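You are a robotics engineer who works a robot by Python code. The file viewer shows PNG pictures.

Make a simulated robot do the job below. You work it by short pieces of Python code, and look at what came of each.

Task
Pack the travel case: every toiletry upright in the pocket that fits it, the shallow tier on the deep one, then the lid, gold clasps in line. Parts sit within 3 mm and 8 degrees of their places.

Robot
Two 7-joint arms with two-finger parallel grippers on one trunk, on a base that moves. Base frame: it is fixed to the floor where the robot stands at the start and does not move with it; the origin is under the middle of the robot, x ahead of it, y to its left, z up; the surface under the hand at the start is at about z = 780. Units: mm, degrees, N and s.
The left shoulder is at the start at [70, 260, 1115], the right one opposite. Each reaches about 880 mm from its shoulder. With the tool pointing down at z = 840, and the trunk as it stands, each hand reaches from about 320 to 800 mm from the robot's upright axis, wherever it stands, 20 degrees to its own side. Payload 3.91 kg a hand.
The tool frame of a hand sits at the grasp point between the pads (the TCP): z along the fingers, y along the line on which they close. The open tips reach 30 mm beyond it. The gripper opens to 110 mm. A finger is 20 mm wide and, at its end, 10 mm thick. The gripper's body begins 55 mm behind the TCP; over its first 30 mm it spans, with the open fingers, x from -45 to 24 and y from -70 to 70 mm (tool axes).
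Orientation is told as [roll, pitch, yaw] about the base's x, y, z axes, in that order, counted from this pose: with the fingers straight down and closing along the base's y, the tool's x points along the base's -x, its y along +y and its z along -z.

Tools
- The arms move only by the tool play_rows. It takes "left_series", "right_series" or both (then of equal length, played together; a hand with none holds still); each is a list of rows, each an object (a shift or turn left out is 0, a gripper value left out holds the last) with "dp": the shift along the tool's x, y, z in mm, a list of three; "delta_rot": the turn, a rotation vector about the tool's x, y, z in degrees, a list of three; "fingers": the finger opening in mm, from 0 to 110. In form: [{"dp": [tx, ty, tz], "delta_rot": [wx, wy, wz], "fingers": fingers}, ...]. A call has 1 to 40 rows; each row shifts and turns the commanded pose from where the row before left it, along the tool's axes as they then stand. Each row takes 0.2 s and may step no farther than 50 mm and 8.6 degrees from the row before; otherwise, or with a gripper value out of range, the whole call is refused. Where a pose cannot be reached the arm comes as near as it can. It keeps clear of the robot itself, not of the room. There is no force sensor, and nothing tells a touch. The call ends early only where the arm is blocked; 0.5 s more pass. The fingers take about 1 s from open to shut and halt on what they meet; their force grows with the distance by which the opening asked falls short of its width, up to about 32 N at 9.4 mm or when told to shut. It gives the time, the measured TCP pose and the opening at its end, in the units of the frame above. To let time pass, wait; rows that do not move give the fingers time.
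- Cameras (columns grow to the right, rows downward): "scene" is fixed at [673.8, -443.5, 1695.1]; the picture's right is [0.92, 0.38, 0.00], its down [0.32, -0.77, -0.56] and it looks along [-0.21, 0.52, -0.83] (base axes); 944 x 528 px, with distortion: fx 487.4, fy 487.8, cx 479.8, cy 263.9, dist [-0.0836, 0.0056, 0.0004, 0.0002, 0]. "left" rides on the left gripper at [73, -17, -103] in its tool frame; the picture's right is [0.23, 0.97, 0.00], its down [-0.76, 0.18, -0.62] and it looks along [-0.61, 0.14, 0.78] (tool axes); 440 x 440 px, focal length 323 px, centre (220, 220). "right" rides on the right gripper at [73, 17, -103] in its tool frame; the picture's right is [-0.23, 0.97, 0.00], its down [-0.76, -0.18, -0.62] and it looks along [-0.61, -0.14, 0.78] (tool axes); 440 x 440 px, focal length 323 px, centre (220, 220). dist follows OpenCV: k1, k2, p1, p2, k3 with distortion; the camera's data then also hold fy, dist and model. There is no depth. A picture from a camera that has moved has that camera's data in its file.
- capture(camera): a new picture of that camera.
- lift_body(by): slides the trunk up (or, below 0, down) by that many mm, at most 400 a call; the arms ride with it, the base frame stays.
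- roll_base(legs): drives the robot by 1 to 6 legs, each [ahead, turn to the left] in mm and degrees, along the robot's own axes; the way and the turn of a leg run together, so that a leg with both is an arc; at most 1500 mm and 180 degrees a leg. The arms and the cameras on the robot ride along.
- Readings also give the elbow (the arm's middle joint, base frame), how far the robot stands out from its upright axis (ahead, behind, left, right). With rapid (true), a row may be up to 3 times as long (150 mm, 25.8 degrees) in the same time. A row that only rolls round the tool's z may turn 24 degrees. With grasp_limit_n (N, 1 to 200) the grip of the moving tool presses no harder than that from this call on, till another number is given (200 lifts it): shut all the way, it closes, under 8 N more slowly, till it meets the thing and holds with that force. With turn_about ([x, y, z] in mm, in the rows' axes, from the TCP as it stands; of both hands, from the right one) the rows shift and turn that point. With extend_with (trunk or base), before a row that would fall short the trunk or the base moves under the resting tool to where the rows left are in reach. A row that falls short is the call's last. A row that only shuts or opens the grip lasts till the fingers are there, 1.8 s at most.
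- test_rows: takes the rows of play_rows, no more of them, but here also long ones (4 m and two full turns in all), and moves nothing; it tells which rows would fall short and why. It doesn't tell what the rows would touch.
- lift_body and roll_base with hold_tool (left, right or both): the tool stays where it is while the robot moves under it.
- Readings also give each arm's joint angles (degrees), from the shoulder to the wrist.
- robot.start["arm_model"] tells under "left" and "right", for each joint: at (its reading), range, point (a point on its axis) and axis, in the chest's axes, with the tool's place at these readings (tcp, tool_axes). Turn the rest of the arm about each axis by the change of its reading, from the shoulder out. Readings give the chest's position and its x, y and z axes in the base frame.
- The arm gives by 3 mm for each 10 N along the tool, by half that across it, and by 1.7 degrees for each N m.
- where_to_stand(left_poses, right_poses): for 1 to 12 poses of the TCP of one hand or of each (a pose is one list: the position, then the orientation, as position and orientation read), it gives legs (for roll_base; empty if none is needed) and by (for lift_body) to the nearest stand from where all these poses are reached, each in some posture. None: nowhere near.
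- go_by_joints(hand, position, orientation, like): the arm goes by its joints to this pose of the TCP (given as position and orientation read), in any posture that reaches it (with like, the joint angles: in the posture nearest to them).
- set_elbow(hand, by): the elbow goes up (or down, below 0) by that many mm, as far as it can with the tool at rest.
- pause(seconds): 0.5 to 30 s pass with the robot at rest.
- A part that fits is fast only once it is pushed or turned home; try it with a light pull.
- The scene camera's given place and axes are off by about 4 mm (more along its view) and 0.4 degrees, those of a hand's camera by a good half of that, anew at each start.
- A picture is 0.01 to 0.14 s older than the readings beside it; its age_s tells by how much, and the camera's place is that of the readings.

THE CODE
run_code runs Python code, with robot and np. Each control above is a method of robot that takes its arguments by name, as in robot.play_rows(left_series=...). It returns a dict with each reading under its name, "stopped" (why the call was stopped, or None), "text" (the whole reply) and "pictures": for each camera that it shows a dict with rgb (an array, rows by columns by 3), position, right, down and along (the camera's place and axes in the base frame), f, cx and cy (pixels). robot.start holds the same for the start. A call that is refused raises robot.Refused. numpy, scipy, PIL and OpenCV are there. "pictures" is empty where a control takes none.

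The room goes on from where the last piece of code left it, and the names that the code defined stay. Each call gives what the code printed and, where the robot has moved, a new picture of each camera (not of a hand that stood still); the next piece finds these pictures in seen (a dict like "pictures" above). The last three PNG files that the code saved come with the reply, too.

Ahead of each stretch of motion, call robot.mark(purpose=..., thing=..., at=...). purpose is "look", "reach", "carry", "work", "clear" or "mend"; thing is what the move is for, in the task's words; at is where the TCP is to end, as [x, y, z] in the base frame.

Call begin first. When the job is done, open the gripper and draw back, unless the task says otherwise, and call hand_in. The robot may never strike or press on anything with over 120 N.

Request:
begin()

```text
The code runs in /workdir/runs/start0.
clock: 0.0
left_position: [565.1, 323.1, 1106.3]
left_orientation: [0.0, 0.0, 0.0]
left_opening: 110.3
left_joint angles: [135.6, 25.9, -129.9, 78.9, -83.6, 42.2, 130.8]
left_elbow: [331.1, 404.8, 1353.7]
right_position: [373.7, -96.8, 1052.6]
right_orientation: [0.0, 0.1, 0.0]
right_opening: 109.7
right_joint angles: [121.4, 17.1, -83.8, 125.7, -83.6, 33.2, -157.9]
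right_elbow: [384.7, -342.0, 1311.6]
trunk travel left (down, up): [-625.0, 315.0]
robot x, y, heading: [-1.1, 1.4, -0.3]
stands out: [619.0, 284.0, 488.0, 409.0]
chest position: [-0.2, -0.0, 1114.8]
chest axes: [[1.0, 0.0, -0.0002], [0.0, 1.0, -0.0001], [0.0002, 0.0001, 1.0]]
at 0 s; pictures: scene, right, left
```

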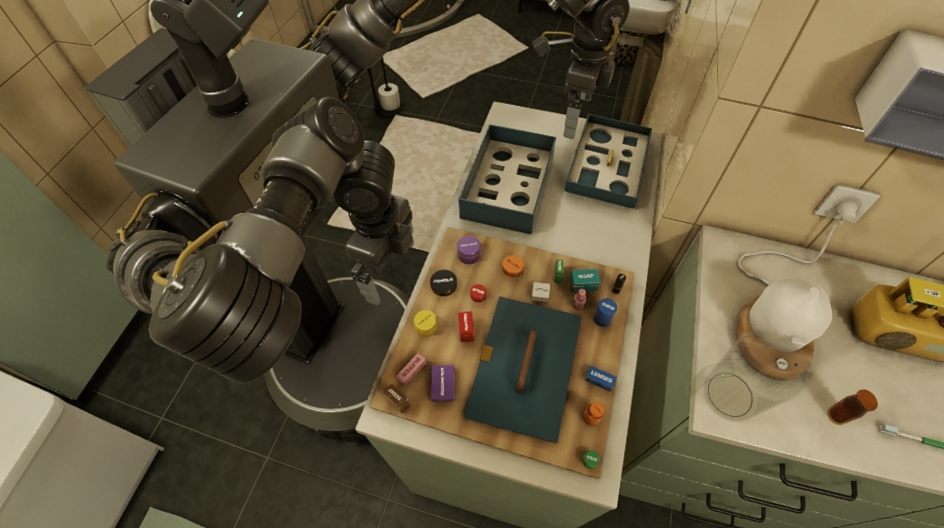

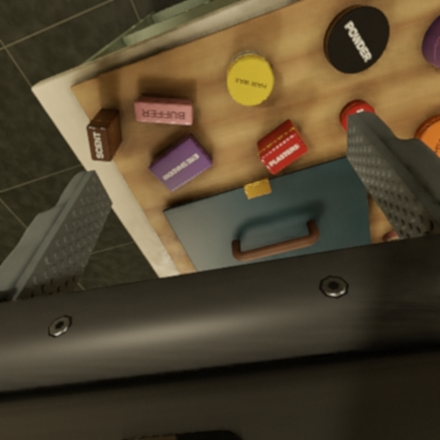

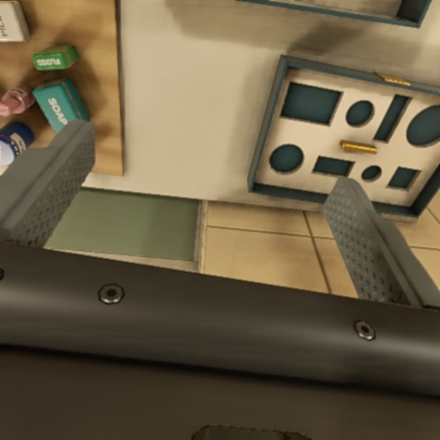

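```python
import numpy as np, cv2
from PIL import Image
s=robot.start
print(s.keys())
for k,v in s.items():
    if k not in('pictures','text'): print(k,v)
for k,p in s['pictures'].items():
    print(k,{a:(b if a!='rgb' else b.shape) for a,b in p.items()})
im=s['pictures']['scene']['rgb']
def crop(im,x0,y0,x1,y1,sc,name):
    c=Image.fromarray(im[y0:y1,x0:x1]).resize(((x1-x0)*sc,(y1-y0)*sc),Image.LANCZOS); c.save(name)
crop(im,360,220,660,490,4,'a.png')
crop(im,440,95,680,245,6,'b.png')
```

```text
dict_keys(['stopped', 'text', 'clock', 'left_position', 'left_orientation', 'left_opening', 'left_joint angles', 'left_elbow', 'right_position', 'right_orientation', 'right_opening', 'right_joint angles', 'right_elbow', 'trunk travel left (down, up)', 'robot x, y, heading', 'stands out', 'chest position', 'chest axes', 'pictures', 'arm_model'])
stopped None
clock 0.0
left_position [565.1, 323.1, 1106.3]
left_orientation [0.0, 0.0, 0.0]
left_opening 110.3
left_joint angles [135.6, 25.9, -129.9, 78.9, -83.6, 42.2, 130.8]
left_elbow [331.1, 404.8, 1353.7]
right_position [373.7, -96.8, 1052.6]
right_orientation [0.0, 0.1, 0.0]
right_opening 109.7
right_joint angles [121.4, 17.1, -83.8, 125.7, -83.6, 33.2, -157.9]
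right_elbow [384.7, -342.0, 1311.6]
trunk travel left (down, up) [-625.0, 315.0]
robot x, y, heading [-1.1, 1.4, -0.3]
stands out [619.0, 284.0, 488.0, 409.0]
chest position [-0.2, -0.0, 1114.8]
chest axes [[1.0, 0.0, -0.0002], [0.0, 1.0, -0.0001], [0.0002, 0.0001, 1.0]]
arm_model {'left': {'at': [135.63, 25.89, -129.91, 78.93, -83.65, 42.17, 130.8], 'range': [[-66.0, 170.0], [-23.0, 147.0], [-147.0, 147.0], [2.0, 144.0], [-84.0, 84.0], [-115.0, 115.0], [-172.0, 172.0]], 'point': [[69.8, 187.7, 0.1], [69.8, 260.1, 0.1], [141.2, 309.6, 73.1], [329.3, 403.9, 237.0], [530.2, 283.6, 238.8], [564.2, 323.0, 181.4], [564.2, 323.0, 126.4]], 'axis': [[0.0, -1.0, -0.0001], [-0.715, -0.0001, 0.6992], [-0.629, -0.4366, -0.6432], [0.3525, 0.5773, -0.7365], [-0.4842, -0.561, -0.6714], [-0.7569, 0.6536, -0.0002], [-0.0002, 0.0, 1.0]], 'slides': [False, False, False, False, False, False, False], 'tcp': [564.2, 323.0, -8.6], 'tool_axes': [[-1.0, 0.0001, -0.0002], [0.0001, 1.0, 0.0], [0.0002, 0.0, -1.0]]}, 'right': {'at': [121.44, 17.1, -83.83, 125.66, -83.65, 33.2, -157.89], 'range': [[-66.0, 170.0], [-23.0, 147.0], [-147.0, 147.0], [2.0, 144.0], [-84.0, 84.0], [-115.0, 115.0], [-172.0, 172.0]], 'point': [[69.8, -187.9, 0.1], [69.8, -260.2, 0.1], [162.4, -293.6, 56.7], [384.3, -342.1, 196.3], [334.5, -113.3, 191.9], [373.8, -97.3, 127.1], [373.8, -97.3, 72.1]], 'axis': [[0.0, -1.0, -0.0001], [0.5218, 0.0001, -0.8531], [0.8154, -0.2942, 0.4987], [-0.5457, -0.1028, 0.8316], [0.7752, 0.3149, 0.5476], [-0.3767, 0.9264, 0.0004], [0.0, 0.0004, -1.0]], 'slides': [False, False, False, False, False, False, False], 'tcp': [373.8, -97.2, -62.9], 'tool_axes': [[-1.0, -0.0003, 0.0], [-0.0003, 1.0, 0.0004], [0.0, 0.0004, -1.0]]}}
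scene {'position': array([ 673.8, -443.5, 1695.1]), 'right': array([0.9241, 0.3821, 0.    ]), 'down': array([ 0.3172, -0.7673, -0.5573]), 'along': array([-0.2129,  0.515 , -0.8303]), 'f': 487.4, 'cx': 479.8, 'cy': 263.9, 'fy': 487.8, 'dist': array([-0.0836,  0.0056,  0.0004,  0.0002,  0.    ]), 'model': 'radial', 'age_s': 0.064, 'rgb': (528, 944, 3)}
right {'position': array([ 301.1,  -80.5, 1156.7]), 'right': array([2.272e-01, 9.738e-01, 3.000e-04]), 'down': array([ 0.7613, -0.1778,  0.6236]), 'along': array([ 0.6074, -0.1414, -0.7817]), 'f': 323.0, 'cx': 220.0, 'cy': 220.0, 'age_s': 0.045, 'rgb': (440, 440, 3)}
left {'position': array([ 490.5,  306.6, 1209.6]), 'right': array([-2.265e-01,  9.740e-01,  7.000e-04]), 'down': array([0.7614, 0.1766, 0.6238]), 'along': array([ 0.6075,  0.1418, -0.7816]), 'f': 323.0, 'cx': 220.0, 'cy': 220.0, 'age_s': 0.023, 'rgb': (440, 440, 3)}
at 0 s; pictures: a.png, b.png
```

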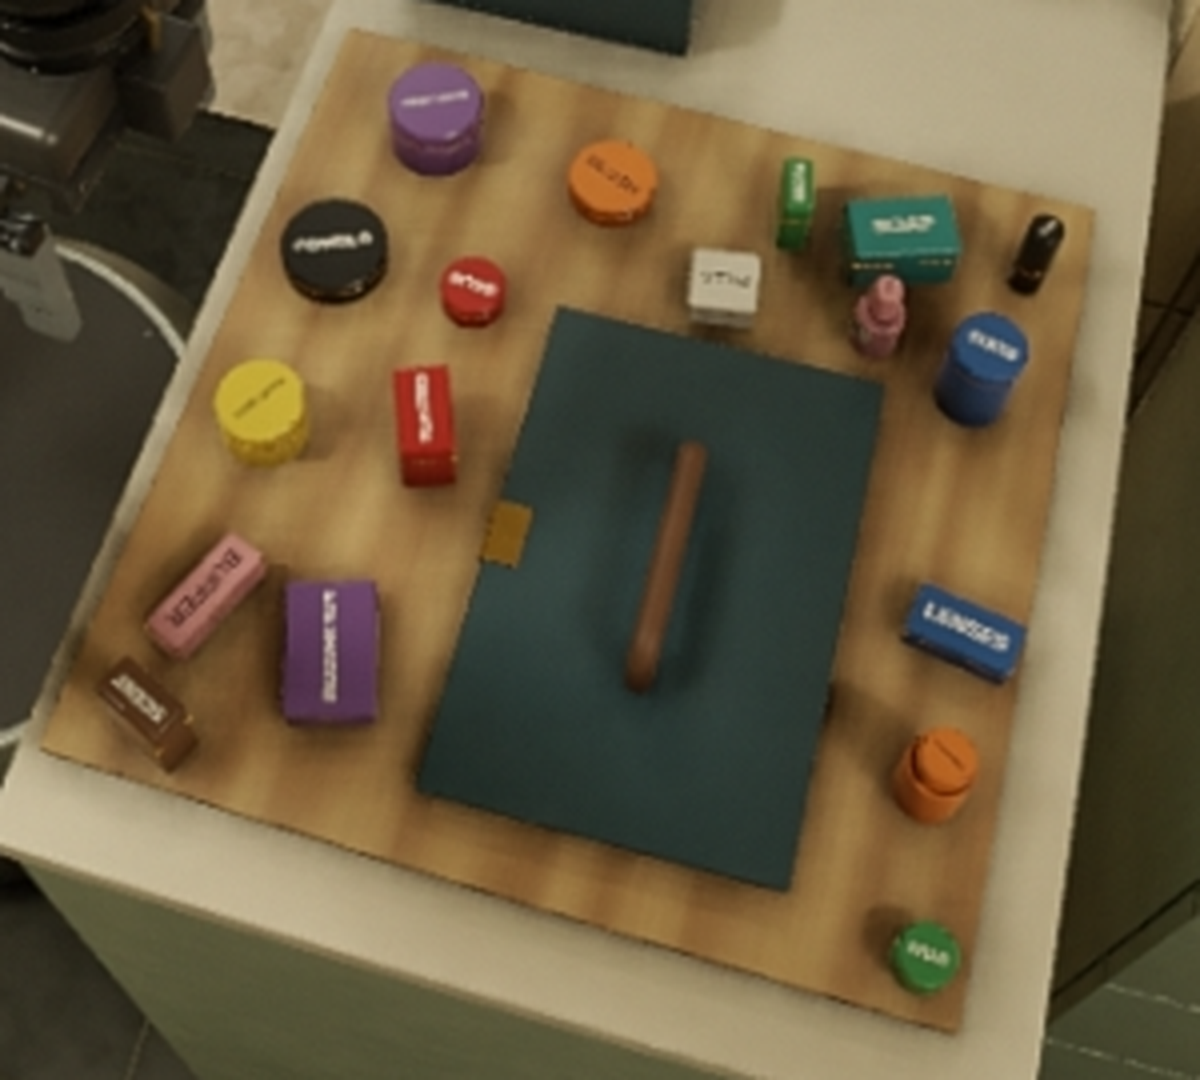

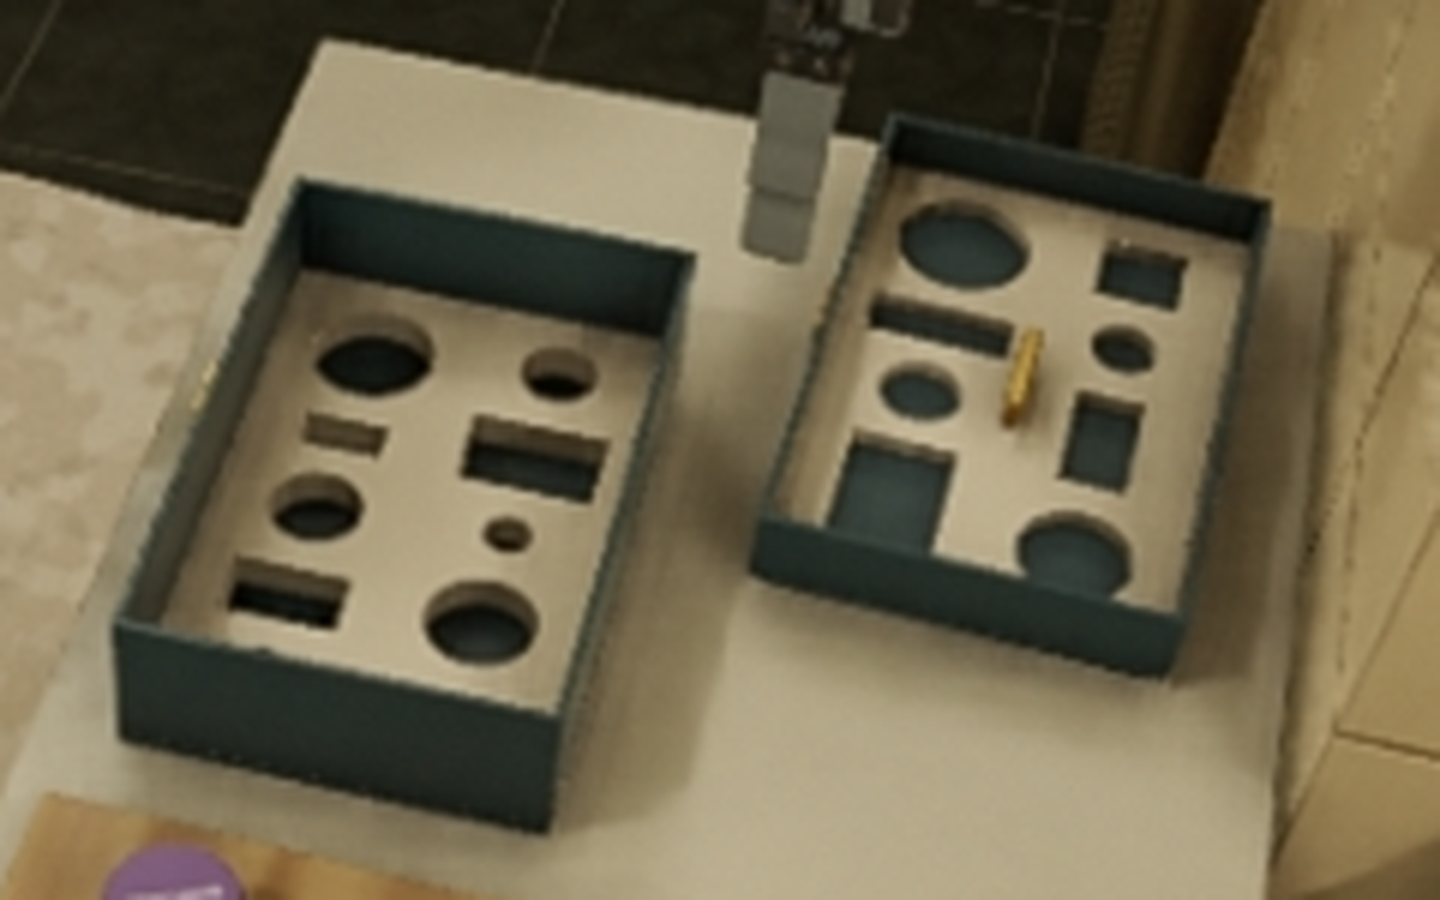

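```python
from scipy.spatial.transform import Rotation as Rot
import pickle, os
def cam_R(p):
    R=np.array([p['right'],p['down'],p['along']],float)
    U,_,Vt=np.linalg.svd(R); return U@Vt   # rows = cam axes in base
def proj(p,X):
    X=np.atleast_2d(np.array(X,float)); c=(X-np.array(p['position']))@cam_R(p).T
    x=c[:,0]/c[:,2]; y=c[:,1]/c[:,2]
    if 'dist' in p and p['dist'] is not None:
        k1,k2,p1,p2,k3=p['dist']; r2=x*x+y*y; f=1+k1*r2+k2*r2**2+k3*r2**3
        x,y=x*f+2*p1*x*y+p2*(r2+2*x*x), y*f+p1*(r2+2*y*y)+2*p2*x*y
    return np.stack([p['f']*x+p['cx'],p.get('fy',p['f'])*y+p['cy']],1)
def ray(p,uv):
    uv=np.atleast_2d(np.array(uv,float))
    K=np.array([[p['f'],0,p['cx']],[0,p.get('fy',p['f']),p['cy']],[0,0,1]])
    d=np.array(p['dist']) if 'dist' in p else np.zeros(5)
    n=cv2.undistortPointsIter(uv.reshape(-1,1,2),K,d,None,None,(3,50,1e-9)).reshape(-1,2)
    r=np.c_[n,np.ones(len(n))]@cam_R(p); return r/np.linalg.norm(r,axis=1,keepdims=True)
def onz(p,uv,z):
    r=ray(p,uv); o=np.array(p['position']); return o+r*((z-o[2])/r[:,2])[:,None]
def tri(obs):
    A=np.zeros((3,3));b=np.zeros(3)
    for p,uv in obs:
        r=ray(p,uv)[0]; M=np.eye(3)-np.outer(r,r); A+=M; b+=M@np.array(p['position'])
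    X=np.linalg.solve(A,b); return X,[np.round(proj(p,X)[0]-uv,1) for p,uv in obs]
def ortho(p,x0,x1,y0,y1,z,sc,name=None,grid=50):
    # picture: up = +x, right = -y
    xs=x1-(np.arange(int((x1-x0)*sc))+.5)/sc; ys=y1-(np.arange(int((y1-y0)*sc))+.5)/sc
    Y,X=np.meshgrid(ys,xs); P=np.stack([X.ravel(),Y.ravel(),np.full(X.size,z)],1)
    uv=proj(p,P).reshape(X.shape+(2,)).astype(np.float32)
    o=cv2.remap(p['rgb'],uv[...,0],uv[...,1],cv2.INTER_CUBIC)
    if grid:
        o=o.copy()
        for x in np.arange(np.ceil(x0/grid)*grid,x1,grid):
            r=int((x1-x)*sc); cv2.line(o,(0,r),(12,r),(255,255,0),1); cv2.putText(o,str(int(x)),(14,r+4),0,.4,(255,255,0),1)
            for y in np.arange(np.ceil(y0/grid)*grid,y1,grid):
                c=int((y1-y)*sc); cv2.drawMarker(o,(c,r),(255,255,0),cv2.MARKER_CROSS,5,1)
        for y in np.arange(np.ceil(y0/grid)*grid,y1,grid):
            c=int((y1-y)*sc); cv2.line(o,(c,0),(c,12),(255,255,0),1); cv2.putText(o,str(int(y)),(c-12,24),0,.4,(255,255,0),1)
    if name: Image.fromarray(o).save(name)
    return o
P0=robot.start['pictures']
crop(P0['right']['rgb'],0,0,440,300,3,'a.png')
crop(P0['left']['rgb'],0,0,440,260,3,'b.png')
ortho(P0['scene'],200,850,-400,620,780,1.4,'c.png')
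```

```text
at 0 s; pictures: a.png, b.png, c.png
```

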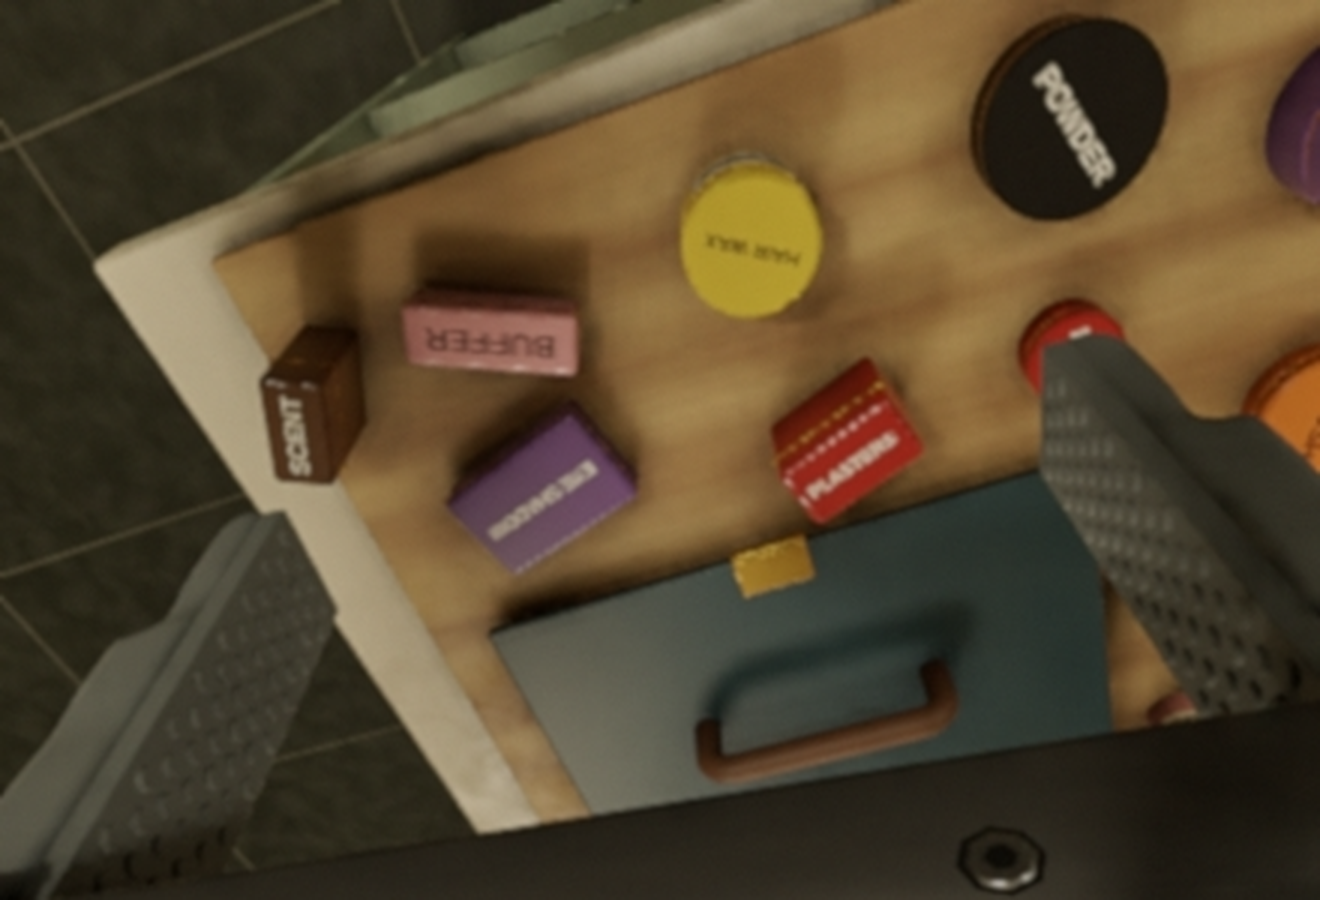

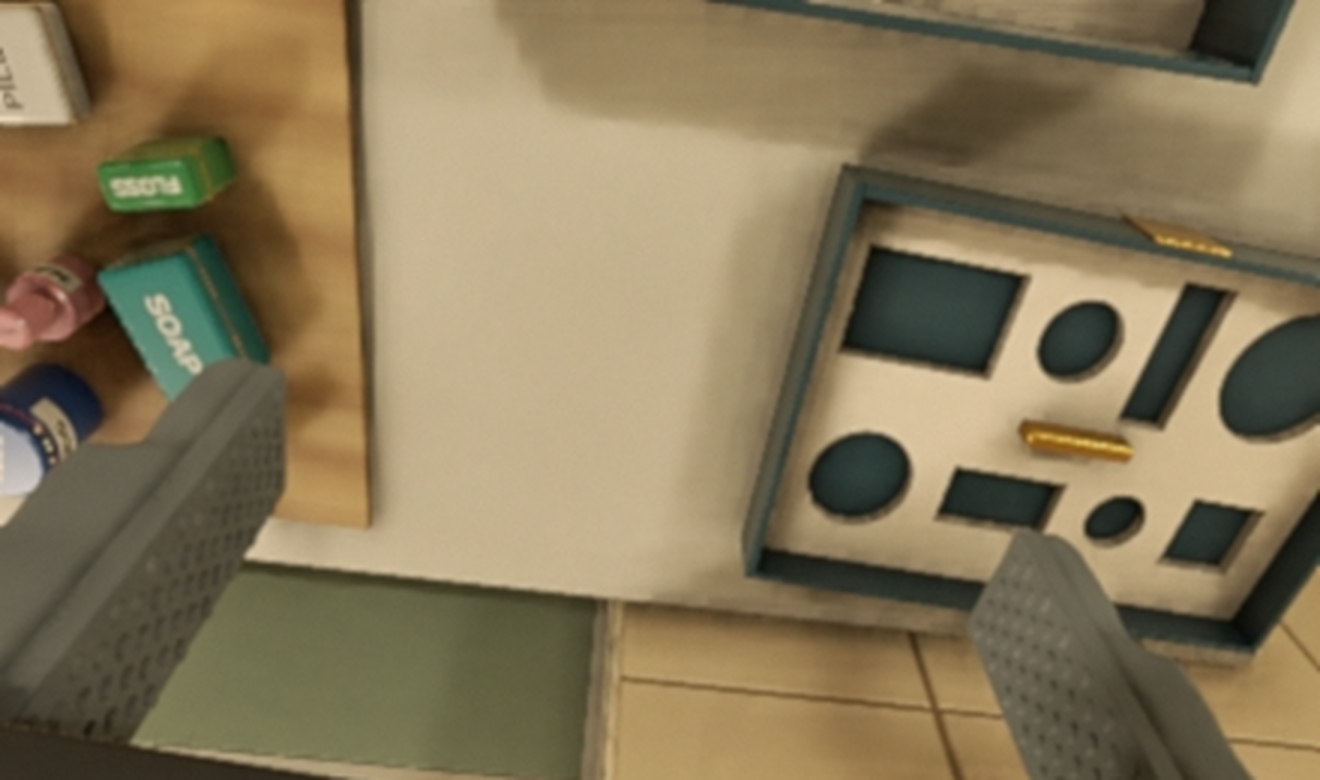

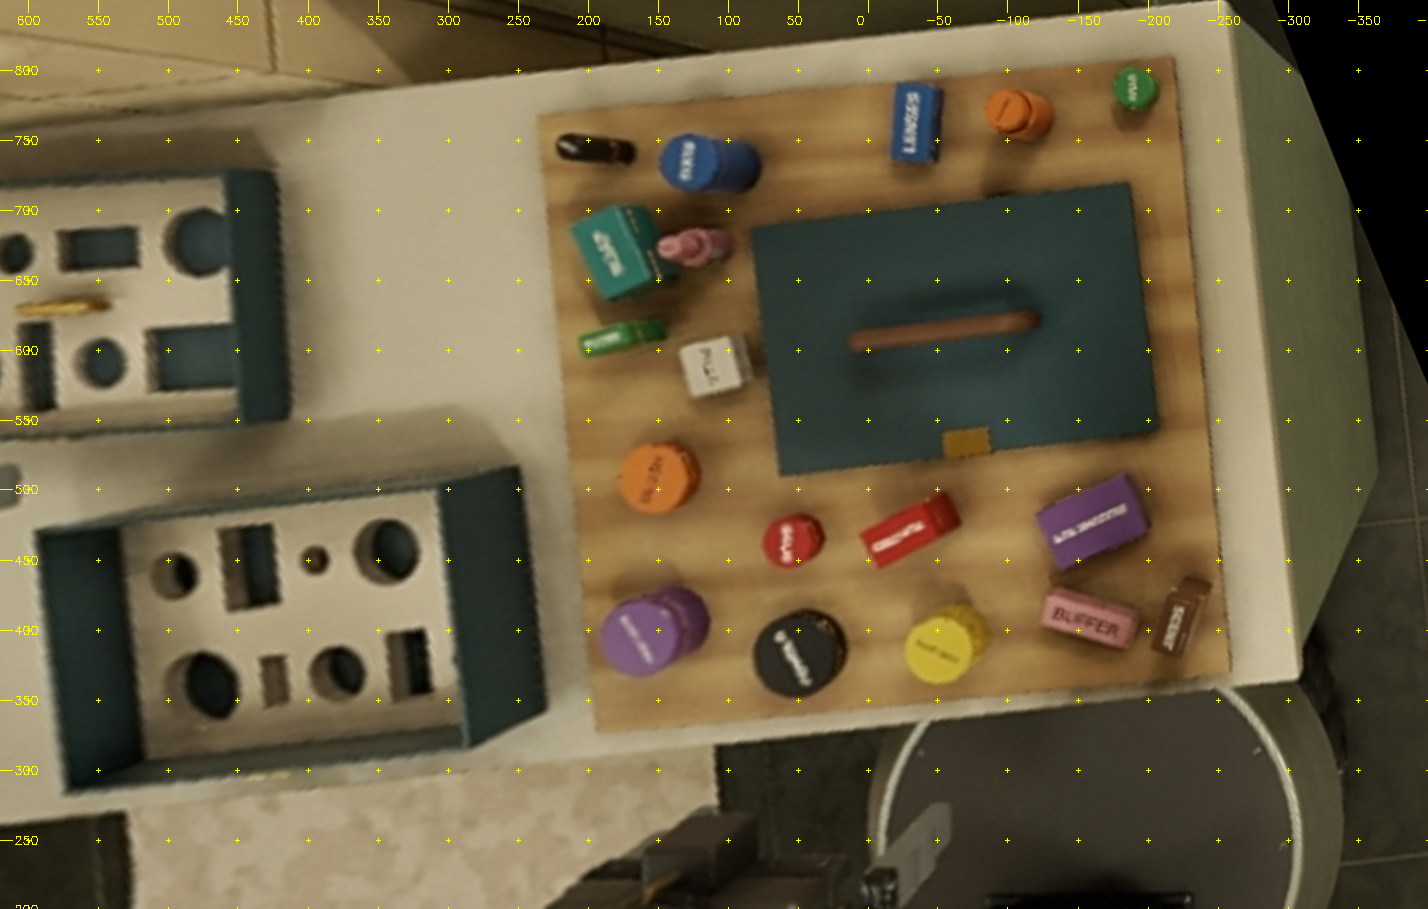

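```python
S0,R0,L0=P0['scene'],P0['right'],P0['left']
sa=lambda x,y:(S0,np.array([360+x/4-.5,220+y/4-.5]))
sb=lambda x,y:(S0,np.array([440+x/6-.5,95+y/6-.5]))
ra=lambda x,y:(R0,np.array([x/3,y/3]))
la=lambda x,y:(L0,np.array([x/3,y/3]))
T={'board nr':[ra(214,262),sa(42,750)],'board fl':[la(371,527),sa(1095,210)],
'lid c':[ra(491,633),sa(416,790)],'lid clasp':[ra(774,567),sa(507,535)],
'sh top1':[la(862,185),sb(757,520)],'sh top2':[la(748,575),sb(1187,620)],'sh top3':[la(1253,652),sb(1272,202)],
'deep top':[la(1256,82),sb(696,256)],
'sh pocket rnd':[la(1080,341),sb(920,392)],'sh pocket small':[la(1115,521),sb(1123,348)],'sh rect c':[la(1030,275),sb(857,432)],'sh rect c2':[la(990,378),sb(957,455)],
'sh handle':[la(1076,441),sb(1023,372)],
'wax':[ra(751,241),sa(260,402)],'powder':[ra(1076,118),sa(334,243)],'buffer':[ra(492,341),sa(205,590)],'eye':[ra(543,497),sa(331,645)],
'plast':[ra(850,465),sa(423,408)],'scent':[ra(296,433),sa(139,695)],'soap':[la(178,335),sa(903,225)],'floss':[la(150,186),sa(798,182)],
'lid handle':[ra(830,750),sa(667,555)]}
for k,o in T.items():
    X,e=tri(o); print(k,X.round(1),e)
```

```text
board nr [ 371.  -262.5  787.2] [array([2.6, 1.6]), array([-1.5,  0.3])]
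board fl [764.8 224.3 794.5] [array([0.3, 0.8]), array([-0.5,  0.2])]
lid c [ 545.1 -215.   801.9] [array([1.3, 0.6]), array([-0.9,  0.6])]
lid clasp [537.1 -83.1 804.4] [array([1.3, 0.5]), array([-0.7,  0.6])]
sh top1 [553.9 395.7 831.4] [array([-0.1, -1.8]), array([ 0.7, -0.1])]
sh top2 [724.5 403.6 835.9] [array([0.4, 1.1]), array([-0.6,  0.3])]
sh top3 [708.7 653.9 842.7] [array([1.3, 1.7]), array([-0.7,  0.9])]
deep top [492.9 492.8 870.2] [array([ 0.2, -2.3]), array([ 0.7, -0.1])]
sh pocket rnd [593.4 507.9 816.8] [array([-0. , -0.1]), array([ 0., -0.])]
sh pocket small [667.5 565.3 818.9] [array([0.4, 0.9]), array([-0.4,  0.3])]
sh rect c [574.5 477.1 813.9] [array([-0., -0.]), array([ 0., -0.])]
sh rect c2 [617.2 479.8 814.6] [array([0., 0.]), array([-0.,  0.])]
sh handle [631.1 522.2 829.2] [array([0.3, 1. ]), array([-0.5,  0.3])]
wax [397.8 -70.5 820.7] [array([1.6, 0.7]), array([-0.7,  0.5])]
powder [388.4  37.7 805.3] [array([1.3, 0.3]), array([-0.4,  0.5])]
buffer [ 413.9 -167.4  810.1] [array([1.7, 0.9]), array([-1. ,  0.4])]
eye [ 480.8 -168.8  807.5] [array([1.9, 0.9]), array([-1.2,  0.7])]
plast [478.5 -49.  835.5] [array([1.3, 0.4]), array([-0.5,  0.5])]
scent [ 418.5 -235.   845. ] [array([2.5, 1.3]), array([-1.5,  0.4])]
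soap [669.3 151.8 828. ] [array([-0. , -0.1]), array([ 0.1, -0. ])]
floss [610.9 150.1 837.9] [array([-0.3, -0.8]), array([ 0.4, -0. ])]
lid handle [616.5 -75.3 838.3] [array([-0.4, -0.1]), array([ 0.2, -0.2])]
at 0 s; pictures: none, as the robot has not moved
```

```python
from scipy.optimize import least_squares
AM=robot.start['arm_model']
def fk(side,q):
    m=AM[side]; R=np.eye(3); t=np.zeros(3); pts=[]
    for i in range(7):
        a=np.array(m['axis'][i]); a/=np.linalg.norm(a); p=np.array(m['point'][i])
        pts.append(R@p+t)
        Ri=Rot.from_rotvec(a*np.radians(q[i]-m['at'][i])).as_matrix()
        t=R@(p-Ri@p)+t; R=R@Ri
    return R@np.array(m['tcp'])+t, R@np.array(m['tool_axes']).T, np.array(pts)
RD=np.diag([-1.,1,-1])
def Rof(o): return Rot.from_euler('xyz',o,degrees=True).as_matrix()@RD
def oof(R): return Rot.from_matrix(R@RD).as_euler('xyz',degrees=True)
def ik(side,p,R,q0,head=0,cz=1115):
    H=Rot.from_euler('z',head,degrees=True).as_matrix()
    pc=H.T@(np.array(p,float)-[0,0,cz]); Rc=H.T@R
    rg=np.array(AM[side]['range']); q0=np.clip(q0,rg[:,0]+.01,rg[:,1]-.01)
    def f(q):
        a,b,_=fk(side,q); return np.r_[a-pc,Rot.from_matrix(b@Rc.T).as_rotvec()*300,(q-q0)*0.002]
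    r=least_squares(f,q0,bounds=(rg[:,0],rg[:,1]),max_nfev=60)
    return r.x,np.linalg.norm(r.fun[:6])
qL=np.array(AM['left']['at'])
# rough list from scene camera
tops={'cream':(436,101,835),'blush':(612,176,808),'floss':(798,182,838),'soap':(903,225,828),'lip':(1046,228,845),'powder':(334,243,806),'balm':(474,285,808),'pills':(724,278,810),'polish':(888,290,850),'blue':(990,345,848),'wax':(260,402,824),'plast':(423,408,838),'buffer':(205,590,812),'eye':(331,645,808),'scent':(139,695,847),'lens':(966,625,810),'orange':(946,757,842),'green':(927,953,808)}
IT={k:onz(S0,sa(v[0],v[1])[1],v[2])[0] for k,v in tops.items()}
for k,v in IT.items(): print(k,v.round(0))
for k,v in {'d1':(375,353),'d2':(560,373),'d3':(346,434),'d4':(535,458),'d5':(316,506),'d6':(507,534),'d7':(290,593),'d8':(481,622)}.items(): print(k,onz(S0,sb(*v)[1],815)[0].round(0))
for k,v in {'s1':(964,245),'s2':(1143,275),'s3':(941,327),'s4':(1123,348),'s5':(920,392),'s6':(1102,442),'s7':(890,500),'s8':(1074,557)}.items(): print(k,onz(S0,sb(*v)[1],810)[0].round(0))
for h in (0,-15,-25,-35,-45):
    out=[]
    for k,p in [('cream',[403,125,850]),('powder',[388,38,830]),('scent',[418,-235,860]),('lip',[742,165,860]),('orange',[767,-118,860]),('green',[785,-195,830]),('dnear',[370,255,860]),('dnearhi',[370,255,960]),('sfar',[665,610,840]),('sfarhi',[665,610,900])]:
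        e=min(ik('left',p,Rof([0,0,y]),qL,h)[1] for y in (-90,0))
        out.append(f'{k}:{e:.0f}')
    print(h,' '.join(out))
```

```text
cream [411. 127. 835.]
blush [512. 135. 808.]
floss [610. 150. 838.]
soap [669. 152. 828.]
lip [739. 167. 845.]
powder [389.  39. 806.]
balm [469.  42. 808.]
pills [590.  96. 810.]
polish [673.  96. 850.]
blue [729.  86. 848.]
wax [400. -70. 824.]
plast [480. -49. 838.]
buffer [ 416. -167.  812.]
eye [ 482. -167.  808.]
scent [ 421. -234.  847.]
lens [759. -44. 810.]
orange [ 764. -121.  842.]
green [ 783. -197.  808.]
d1 [370. 441. 815.]
d2 [447. 461. 815.]
d3 [376. 391. 815.]
d4 [454. 409. 815.]
d5 [380. 348. 815.]
d6 [458. 363. 815.]
d7 [388. 299. 815.]
d8 [464. 314. 815.]
s1 [587. 615. 810.]
s2 [666. 627. 810.]
s3 [591. 558. 810.]
s4 [668. 577. 810.]
s5 [593. 515. 810.]
s6 [672. 517. 810.]
s7 [597. 448. 810.]
s8 [676. 447. 810.]
0 cream:0 powder:0 scent:63 lip:26 orange:114 green:166 dnear:0 dnearhi:0 sfar:37 sfarhi:41
-15 cream:0 powder:0 scent:0 lip:0 orange:59 green:102 dnear:35 dnearhi:41 sfar:9 sfarhi:15
-25 cream:25 powder:0 scent:0 lip:0 orange:25 green:66 dnear:66 dnearhi:74 sfar:0 sfarhi:8
-35 cream:60 powder:32 scent:0 lip:0 orange:0 green:32 dnear:73 dnearhi:124 sfar:0 sfarhi:0
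-45 cream:84 powder:68 scent:0 lip:0 orange:0 green:1 dnear:73 dnearhi:84 sfar:0 sfarhi:0
at 0 s; pictures: none, as the robot has not moved
```

```python
def rows_between(p0,R0_,p1,R1_,n=1,fingers=None):
    rv=Rot.from_matrix(R0_.T@R1_).as_rotvec(); rows=[]; R=R0_
    for i in range(n):
        rows.append({'dp':(R.T@(np.array(p1)-np.array(p0))/n).tolist(),'delta_rot':np.degrees(rv/n).tolist()})
        R=R@Rot.from_rotvec(rv/n).as_matrix()
    return rows
pL=np.array(s['left_position']); RL=Rof(s['left_orientation'])
for k,p in [('lip',[742,165,860]),('scent',[418,-235,860]),('sfar',[665,627,840]),('dnear',[388,260,860]),('orange',[767,-118,860])]:
  for y in (0,-90):
    r=robot.test_rows(left_series=rows_between(pL,RL,p,Rof([0,0,y])))
    print(k,y,r['text'])
print(robot.where_to_stand(left_poses=[[783,-197,830,0,0,-45],[666,627,840,0,0,-90],[760,-44,840,0,0,0]])['text'])
print(robot.where_to_stand(left_poses=[[783,-197,830,0,0,-45],[666,627,840,0,0,-90],[388,260,860,0,0,-90],[389,39,830,0,0,0]])['text'])
```

```text
lip 0 left hand would fall short: row 1 (row 1: joint 3 at its end (1 is at the shoulder); short by 60.0 mm and 0.0 degrees; another posture of the arm reaches the last pose; with extend_with the robot looks for a place from which the rows are in reach)
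lip -90 left hand would fall short: row 1 (row 1: joint 3 at its end (1 is at the shoulder); short by 62.0 mm and 16.0 degrees; another posture of the arm reaches the last pose; with extend_with the robot looks for a place from which the rows are in reach)
scent 0 left hand would fall short: row 1 (row 1: joint 5, 7 at its end (1 is at the shoulder); short by 386.0 mm and 0.0 degrees; no clear posture reaches the last pose from here; with extend_with the robot looks for a place from which the rows are in reach)
scent -90 left hand would fall short: row 1 (row 1: the arm would meet the other arm; short by 216.0 mm and 31.0 degrees; no clear posture reaches the last pose from here; with extend_with the robot looks for a place from which the rows are in reach)
sfar 0 left hand would fall short: row 1 (row 1: joint 3 at its end (1 is at the shoulder); short by 112.0 mm and 0.0 degrees; no clear posture reaches the last pose from here; it does with the base 100.0 mm ahead and 0.0 to the left; it does with the tool turned by [21.0, -21.0, 0.0] degrees about the base axes; with extend_with the robot looks for a place from which the rows are in reach)
sfar -90 left hand would fall short: row 1 (row 1: joint 3 at its end (1 is at the shoulder); short by 115.0 mm and 24.0 degrees; no clear posture reaches the last pose from here; it does with the base 100.0 mm ahead and 0.0 to the left; it does with the tool turned by [21.0, -21.0, 0.0] degrees about the base axes; with extend_with the robot looks for a place from which the rows are in reach)
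dnear 0 left hand would fall short: row 1 (row 1: joint 5, 7 at its end (1 is at the shoulder); short by 84.0 mm and 0.0 degrees; the last pose is in reach with the trunk moved by 150.0 mm; with extend_with the robot looks for a place from which the rows are in reach)
dnear -90 every row is in reach
orange 0 left hand would fall short: row 1 (row 1: joint 3 at its end (1 is at the shoulder); short by 231.0 mm and 0.0 degrees; no clear posture reaches the last pose from here; it does with the base 300.0 mm ahead and 0.0 to the left and the trunk moved by 150.0; with extend_with the robot looks for a place from which the rows are in reach)
orange -90 left hand would fall short: row 1 (row 1: joint 3 at its end (1 is at the shoulder); short by 231.0 mm and 39.0 degrees; no clear posture reaches the last pose from here; it does with the base 300.0 mm ahead and 0.0 to the left and the trunk moved by 150.0; with extend_with the robot looks for a place from which the rows are in reach)
legs: [[0.0, -90.0], [-75.0, 0.0], [0.0, 30.0]]
by: -100.0
legs: None
by: None
at 0 s; pictures: scene
```

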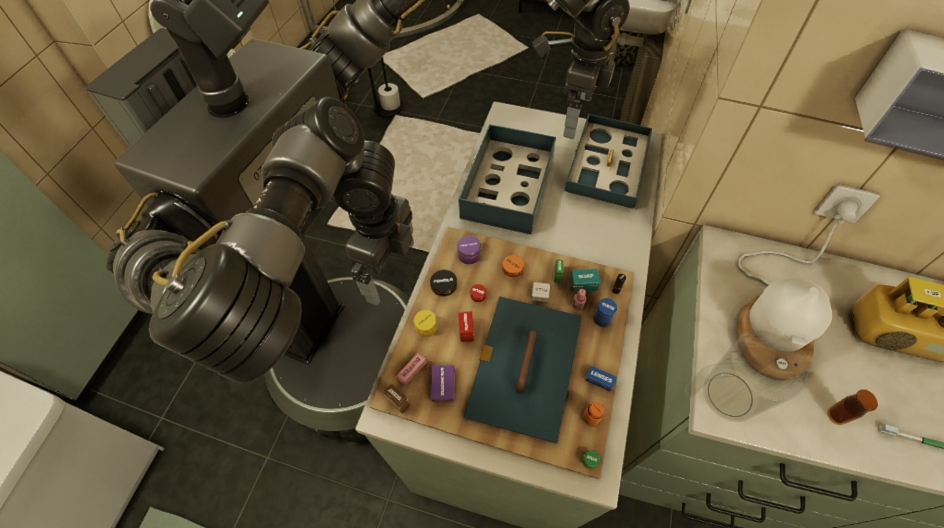

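```python
import time
def _rot(a,th):
    K=np.array([[0,-a[2],a[1]],[a[2],0,-a[0]],[-a[1],a[0],0]]); return np.eye(3)+np.sin(th)*K+(1-np.cos(th))*K@K
AX={k:np.array(AM[k]['axis'])/np.linalg.norm(AM[k]['axis'],axis=1,keepdims=True) for k in AM}
PT={k:np.array(AM[k]['point']) for k in AM}
def fkj(side,q):
    m=AM[side]; R=np.eye(3); t=np.zeros(3); pts=[]; axs=[]
    for i in range(7):
        a=AX[side][i]; p=PT[side][i]; pts.append(R@p+t); axs.append(R@a)
        Ri=_rot(a,np.radians(q[i]-m['at'][i])); t=R@(p-Ri@p)+t; R=R@Ri
    P=R@np.array(m['tcp'])+t; pts=np.array(pts); axs=np.array(axs)
    J=np.vstack([np.cross(axs,P-pts).T,axs.T*300])*np.pi/180
    return P,R@np.array(m['tool_axes']).T,pts,J
def ik2(side,pc,Rc,q0,it=60):
    rg=np.array(AM[side]['range']); q=np.clip(np.array(q0,float),rg[:,0],rg[:,1])
    for i in range(it):
        P,R,pts,J=fkj(side,q); e=np.r_[pc-P,Rot.from_matrix(Rc@R.T).as_rotvec()*300]
        if np.linalg.norm(e)<.3: break
        free=np.ones(7,bool)
        for _ in range(4):
            Jf=J*free; dq=Jf.T@np.linalg.solve(Jf@Jf.T+np.eye(6)*.05,e)
            bad=((q<=rg[:,0]+1e-6)&(dq<0))|((q>=rg[:,1]-1e-6)&(dq>0))
            if not bad.any(): break
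            free&=~bad
        dq*=min(1,15/max(1e-9,abs(dq).max())); q=np.clip(q+dq,rg[:,0],rg[:,1])
    return q,np.linalg.norm(e),pts
rng=np.random.default_rng(0); rg=np.array(AM['left']['range'])
t0=time.time()
for pc in ([740,165,-255],[600,260,-255],[390,260,-255],[420,-200,-255],[650,260,-400],[650,260,-100]):
    sols=[]
    for i in range(30):
        q,e,pts=ik2('left',np.array(pc),Rof([0,0,-45]),rng.uniform(rg[:,0],rg[:,1]),40)
        if e<1: sols.append(np.r_[q,pts[3]])
    print(pc)
    for x in sorted(sols,key=lambda x:x[2])[::2]: print('   ',x.round(0))
print(time.time()-t0)
```

```text
[740, 165, -255]
    [  71.   -8.   -4.   31.    5. -101.  -41.  433.  206.  -95.]
    [ 78.  -5.   0.  14. -32. -93.  -8. 445. 230. -46.]
[600, 260, -255]
    [ 114.   20. -140.   86.  -50.   26.  110.  411.  368.  127.]
    [ 101.   27. -111.   80.  -76.   13.   98.  416.  404.   57.]
    [  97.   27. -103.   78.  -82.    8.   95.  418.  407.   38.]
    [110. -23. 130.  84.  60.  22. 165. 413. 135. 103.]
    [111. -22. 132.  84.  58.  23. 164. 413. 139. 109.]
    [117. -17. 147.  87.  42.  28. 156. 410. 166. 141.]
[390, 260, -255]
    [ 126.   28. -145.  135.  -43.    0.  137.  363.  420.  182.]
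    [ 101.   42. -103.  136.  -80.    2.  138.  367.  490.   52.]
    [ 98.  42. -99. 136. -83.   2. 138. 368. 492.  38.]
    [-59. 147.  45. 135. -54.   1. 137. 364. 448. 150.]
    [-66. 142.  57. 135. -64.   1. 138. 365. 470. 113.]
[420, -200, -255]
[650, 260, -400]
    [  92.   12. -141.   57.  -46.   27.  100.  445.  319.   -9.]
    [  87.   14. -125.   52.  -59.   19.   88.  441.  330.  -35.]
    [  44.    1.  -13.   59.   40. -106.  -75.  355.  261. -250.]
    [  42.    0.   -3.   64.   10. -106.  -52.  344.  261. -262.]
    [  45.   -1.   15.   57.  -46. -106.  -10.  359.  260. -246.]
    [ 91. -13. 138.  56.  48.  25. 172. 444. 198. -13.]
    [ 94. -11. 147.  59.  40.  29. 165. 446. 207.  -0.]
[650, 260, -100]
    [ 119.   13. -131.   58.  -77.   42.   85.  406.  320.  166.]
    [ 117.   13. -124.   54.  -84.   37.   80.  412.  322.  153.]
    [ 117.   13. -124.   54.  -84.   37.   80.  412.  323.  153.]
    [ 117.  -13.  124.   54.   84.   37. -170.  412.  198.  153.]
    [125. -10. 147.  66.  57.  51. 172. 391. 210. 195.]
3.766375780105591
at 0 s; pictures: none, as the robot has not moved
```

```python
def walk(side,q,pc0,Rc0,pc1,Rc1,n=None):
    rv=Rot.from_matrix(Rc1@Rc0.T).as_rotvec()
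    n=n or int(max(np.linalg.norm(pc1-pc0)/30,np.degrees(np.linalg.norm(rv))/10,1))+1
    for i in range(1,n+1):
        q,e,pts=ik2(side,pc0+(pc1-pc0)*i/n,Rot.from_rotvec(rv*i/n).as_matrix()@Rc0,q,15)
    return q,e,pts
qm=np.array([114,20,-140,86,-50,26,110.]); pm=np.array([600,260,-255.]); Rm=Rof([0,0,-45])
sh=np.array([70,260.])
t0=time.time()
for z in (-160,-280,-400):
  for tilt in (0,):
    line=[]
    for d in (-60,-40,-20,0,20,40,60,80,100):
        u=np.array([np.cos(np.radians(d)),np.sin(np.radians(d))]); R=Rof([0,-tilt,d-60 ]) if tilt==0 else None
        p=np.r_[sh+480*u,z]; q,e,_=walk('left',qm,pm,Rm,p,R)
        if e>1: line.append(f'{d}:x'); continue
        q1=q.copy(); r=480
        while True:
            qq,e,_=ik2('left',np.r_[sh+(r+10)*u,z],R,q1,15)
            if e>1: break
            q1=qq; r+=10
        q2=q.copy(); r2=480
        while r2>50:
            qq,e,_=ik2('left',np.r_[sh+(r2-10)*u,z],R,q2,15)
            if e>1: break
            q2=qq; r2-=10
        line.append(f'{d}:{r2}-{r}(j7 {q[6]:.0f})')
    print(z,tilt,' '.join(line))
print(time.time()-t0)
```

```text
-160 0 -60:x -40:280-590(j7 102) -20:280-640(j7 102) 0:280-630(j7 101) 20:290-620(j7 98) 40:430-620(j7 92) 60:x 80:x 100:320-690(j7 92)
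-280 0 -60:x -40:270-590(j7 102) -20:270-640(j7 102) 0:270-640(j7 102) 20:280-640(j7 100) 40:280-640(j7 95) 60:x 80:270-670(j7 93) 100:270-670(j7 93)
-400 0 -60:x -40:190-570(j7 98) -20:190-620(j7 99) 0:190-620(j7 100) 20:200-630(j7 99) 40:200-630(j7 96) 60:200-650(j7 91) 80:190-650(j7 79) 100:210-600(j7 82)
1.6093087196350098
at 0 s; pictures: none, as the robot has not moved
```

```python
for n,uv,zs in [('green bottom corner',(75,398),(0,)),('green bottom2',(130,322),(0,)),('green top',(0,150),(0,800,1200)),('green top2',(105,250),(0,500,800)),('white corner',(160,449),(0,200,400)),('white2',(55,395),(0,400,600,800)),('white3',(115,528),(0,200,400)),('basket',(165,30),(0,600,)),('base',(345,355),(0,200,300))]:
    print(n,[onz(S0,uv,z)[0].round(0).tolist() for z in zs])
im=S0['rgb'].copy()
for z,c in ((0,(255,0,0)),(1050,(0,255,0))):
    a=np.radians(np.arange(-200,30,2)); P=np.c_[600*np.cos(a),600*np.sin(a),np.full(len(a),z)]
    ok=((P-S0['position'])@S0['along'])>300
    for u in proj(S0,P[ok]): cv2.circle(im,tuple(int(x) for x in u),1,c,-1)
Image.fromarray(im).resize((1416,792)).save('a.png')
```

```text
green bottom corner [[-936.0, -533.0, -0.0]]
green bottom2 [[-964.0, -196.0, 0.0]]
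green top [[-2545.0, 291.0, 0.0], [-1026.0, -56.0, 800.0], [-266.0, -229.0, 1200.0]]
green top2 [[-1354.0, 32.0, 0.0], [-756.0, -109.0, 500.0], [-397.0, -193.0, 800.0]]
white corner [[-494.0, -533.0, -0.0], [-356.0, -523.0, 200.0], [-218.0, -512.0, 400.0]]
white2 [[-1023.0, -561.0, 0.0], [-622.0, -533.0, 400.0], [-422.0, -519.0, 600.0], [-222.0, -505.0, 800.0]]
white3 [[-465.0, -803.0, 0.0], [-330.0, -761.0, 200.0], [-196.0, -718.0, 400.0]]
basket [[-2457.0, 1555.0, 0.0], [-1349.0, 847.0, 600.0]]
base [[-71.0, 34.0, 0.0], [17.0, -22.0, 200.0], [61.0, -50.0, 300.0]]
at 0 s; pictures: a.png
```

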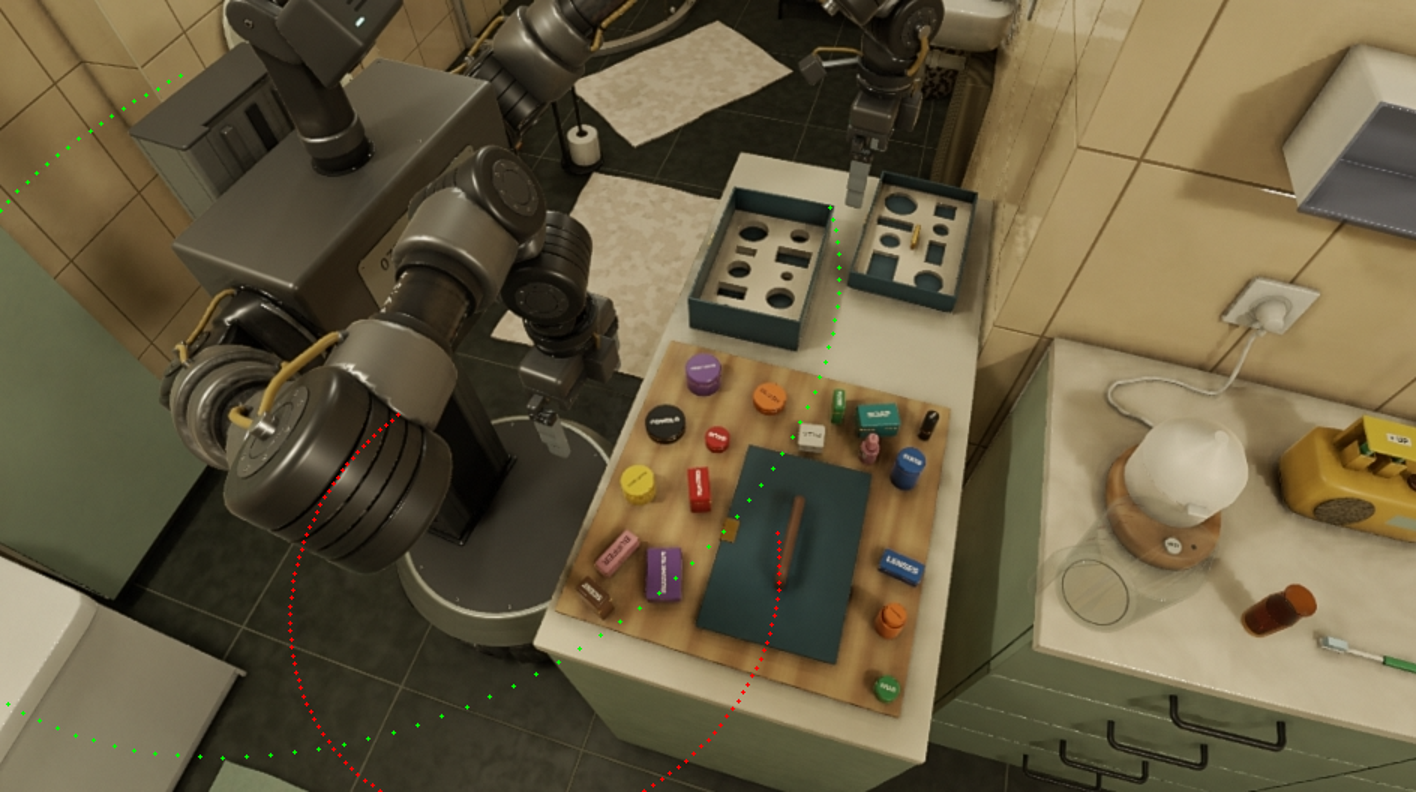

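```python
from scipy.spatial.transform import Slerp
def Rt(yaw,tilt=0,side=0):
    return Rot.from_euler('z',yaw,degrees=True).as_matrix()@RD@Rot.from_euler('y',-tilt,degrees=True).as_matrix()@Rot.from_euler('x',side,degrees=True).as_matrix()
def mkrows(p0,Ra,poses):
    rows=[];p=np.array(p0,float);R=Ra
    for P,Rn,f in poses:
        r={'dp':(R.T@(np.array(P)-p)).tolist(),'delta_rot':np.degrees(Rot.from_matrix(R.T@Rn).as_rotvec()).tolist()}
        if f is not None: r['fingers']=float(f)
        rows.append(r); p=np.array(P,float);R=Rn
    return rows
def line(p0,Ra,p1,Rb,n):
    rv=Rot.from_matrix(Ra.T@Rb).as_rotvec(); out=[]
    for i in range(1,n+1):
        t=i/n; t=.5*t+.5*(3*t*t-2*t**3)
        out.append((np.array(p0)+(np.array(p1)-np.array(p0))*t,Ra@Rot.from_rotvec(rv*t).as_matrix(),None))
    return out
# camera mounts from start data
MO={}
for k in('left','right'):
    R=Rof(s[k+'_orientation']); p=np.array(s[k+'_position'])
    MO[k]=(R.T@(P0[k]['position']-p),cam_R(P0[k])@R); print(k,MO[k][0].round(2),MO[k][1].round(4))
def fakecam(p,R,k='left'):
    Rc=MO[k][1]@R.T
    return dict(position=np.array(p)+R@MO[k][0],right=Rc[0],down=Rc[1],along=Rc[2],f=323.,cx=220.,cy=220.)
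pk=[[370,441,815],[447,461,815],[388,299,815],[464,314,815],[392,255,815],[470,268,815],[330,215,870],[520,232,870],[493,493,870],[315,470,870]]
for p,y,t in (([420,390,1040],-85,-15),([420,380,1030],-85,-10),([430,360,1030],-75,-10),([425,350,1040],-75,-15)):
    print(p,y,t,proj(fakecam(p,Rt(y,t)),pk).round(0).tolist())
pR=np.array(s['right_position']);RR=Rof(s['right_orientation'])
rl=mkrows(pL,RL,line(pL,RL,[430,370,1035],Rt(-78,-10),12)); rr=mkrows(pR,RR,line(pR,RR,[380,-340,1070],Rt(0),12))
print(robot.test_rows(left_series=rl,right_series=rr)['text'])
```

```text
left [  74.6  -16.5 -103.3] [[ 2.265e-01  9.740e-01 -7.000e-04]
 [-7.614e-01  1.766e-01 -6.238e-01]
 [-6.075e-01  1.418e-01  7.816e-01]]
right [  72.78   16.3  -103.97] [[-2.272e-01  9.739e-01 -7.000e-04]
 [-7.602e-01 -1.778e-01 -6.249e-01]
 [-6.087e-01 -1.414e-01  7.807e-01]]
[420, 390, 1040] -85 -15 [[171.0, 58.0], [254.0, 63.0], [156.0, 198.0], [224.0, 204.0], [150.0, 233.0], [217.0, 240.0], [75.0, 275.0], [253.0, 301.0], [332.0, 38.0], [101.0, -14.0]]
[420, 380, 1030] -85 -10 [[176.0, 22.0], [266.0, 28.0], [160.0, 175.0], [231.0, 182.0], [155.0, 211.0], [223.0, 218.0], [78.0, 254.0], [259.0, 282.0], [355.0, -2.0], [97.0, -64.0]]
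[430, 360, 1030] -75 -10 [[190.0, -16.0], [281.0, 11.0], [147.0, 145.0], [219.0, 165.0], [135.0, 182.0], [205.0, 202.0], [45.0, 212.0], [232.0, 270.0], [375.0, -6.0], [124.0, -135.0]]
[425, 350, 1040] -75 -15 [[197.0, 5.0], [281.0, 29.0], [153.0, 155.0], [223.0, 174.0], [141.0, 192.0], [209.0, 211.0], [54.0, 219.0], [237.0, 277.0], [368.0, 10.0], [142.0, -102.0]]
right hand would fall short: row 7, 8, 9, 10, 11, 12 (row 7: joint 5, 7 at its end (1 is at the shoulder); short by 16.0 mm and 0.0 degrees; another posture of the arm reaches the last pose; with extend_with the robot looks for a place from which the rows are in reach)
at 0 s; pictures: scene
```

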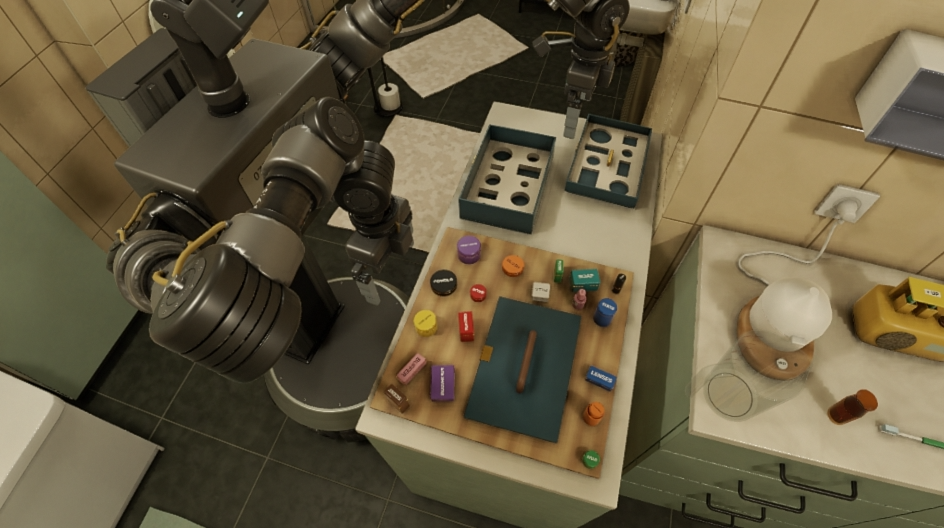

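```python
pl1=np.array([425,378,1022.]); Rl1=Rt(-85,-14)
rl=mkrows(pL,RL,line(pL,RL,pl1,Rl1,14)); rr=mkrows(pR,RR,line(pR,RR,[380,-340,1070],Rt(-45),14))
t=robot.test_rows(left_series=rl,right_series=rr)['text']; print(t)
VIEWS=[dict(pic=L0,p=pL.copy(),R=RL.copy(),op=s['left_opening'],name='start')]
if 'every row' in t:
    robot.mark(purpose='look',thing='pockets of the deep tier',at=pl1.tolist())
    r=robot.play_rows(left_series=rl,right_series=rr); print(r['text'])
    cmd=[pl1.copy(),Rl1.copy()]
    print(r['pictures'].keys()); print(oof(Rl1))
    pic=r['pictures'].get('left') or robot.capture(camera='left')['pictures']['left']
    p=np.array(r['left_position']);R=Rof(r['left_orientation'])
    VIEWS.append(dict(pic=pic,p=p,R=R,op=r['left_opening'],name='deep'))
    print((R.T@(pic['position']-p)).round(2),(cam_R(pic)@R).round(4))
    crop(pic['rgb'],0,0,440,320,3,'a.png')
```

```text
every row is in reach
clock: 3.5
left_position: [425.7, 377.4, 1021.2]
left_orientation: [0.1, 14.0, -85.0]
left_opening: 110.3
left_joint angles: [146.9, 35.9, -142.4, 123.8, -71.4, 26.2, 73.6]
left_elbow: [266.2, 469.0, 1369.2]
right_position: [378.7, -338.9, 1069.1]
right_orientation: [0.2, 0.0, -44.9]
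right_opening: 109.7
right_joint angles: [149.7, 49.3, -122.9, 130.3, -78.5, 37.2, -151.4]
right_elbow: [221.1, -530.6, 1336.9]
left joints allow a turn about the tool's z of: [240.0, -90.0]
right joints allow a turn about the tool's z of: [320.0, -20.0]
trunk travel left (down, up): [-625.0, 315.0]
robot x, y, heading: [-1.1, 1.4, -0.3]
stands out: [498.0, 284.0, 547.0, 608.0]
chest position: [-0.5, 0.0, 1115.3]
chest axes: [[1.0, 0.0, -0.0001], [0.0, 1.0, -0.0001], [0.0001, 0.0001, 1.0]]
dict_keys([])
[-6.36110936e-15  1.40000000e+01 -8.50000000e+01]
[  73.85  -17.51 -102.71] [[ 2.280e-01  9.737e-01  5.000e-04]
 [-7.611e-01  1.785e-01 -6.236e-01]
 [-6.073e-01  1.418e-01  7.817e-01]]
at 4 s; pictures: scene, right, left, a.png
```

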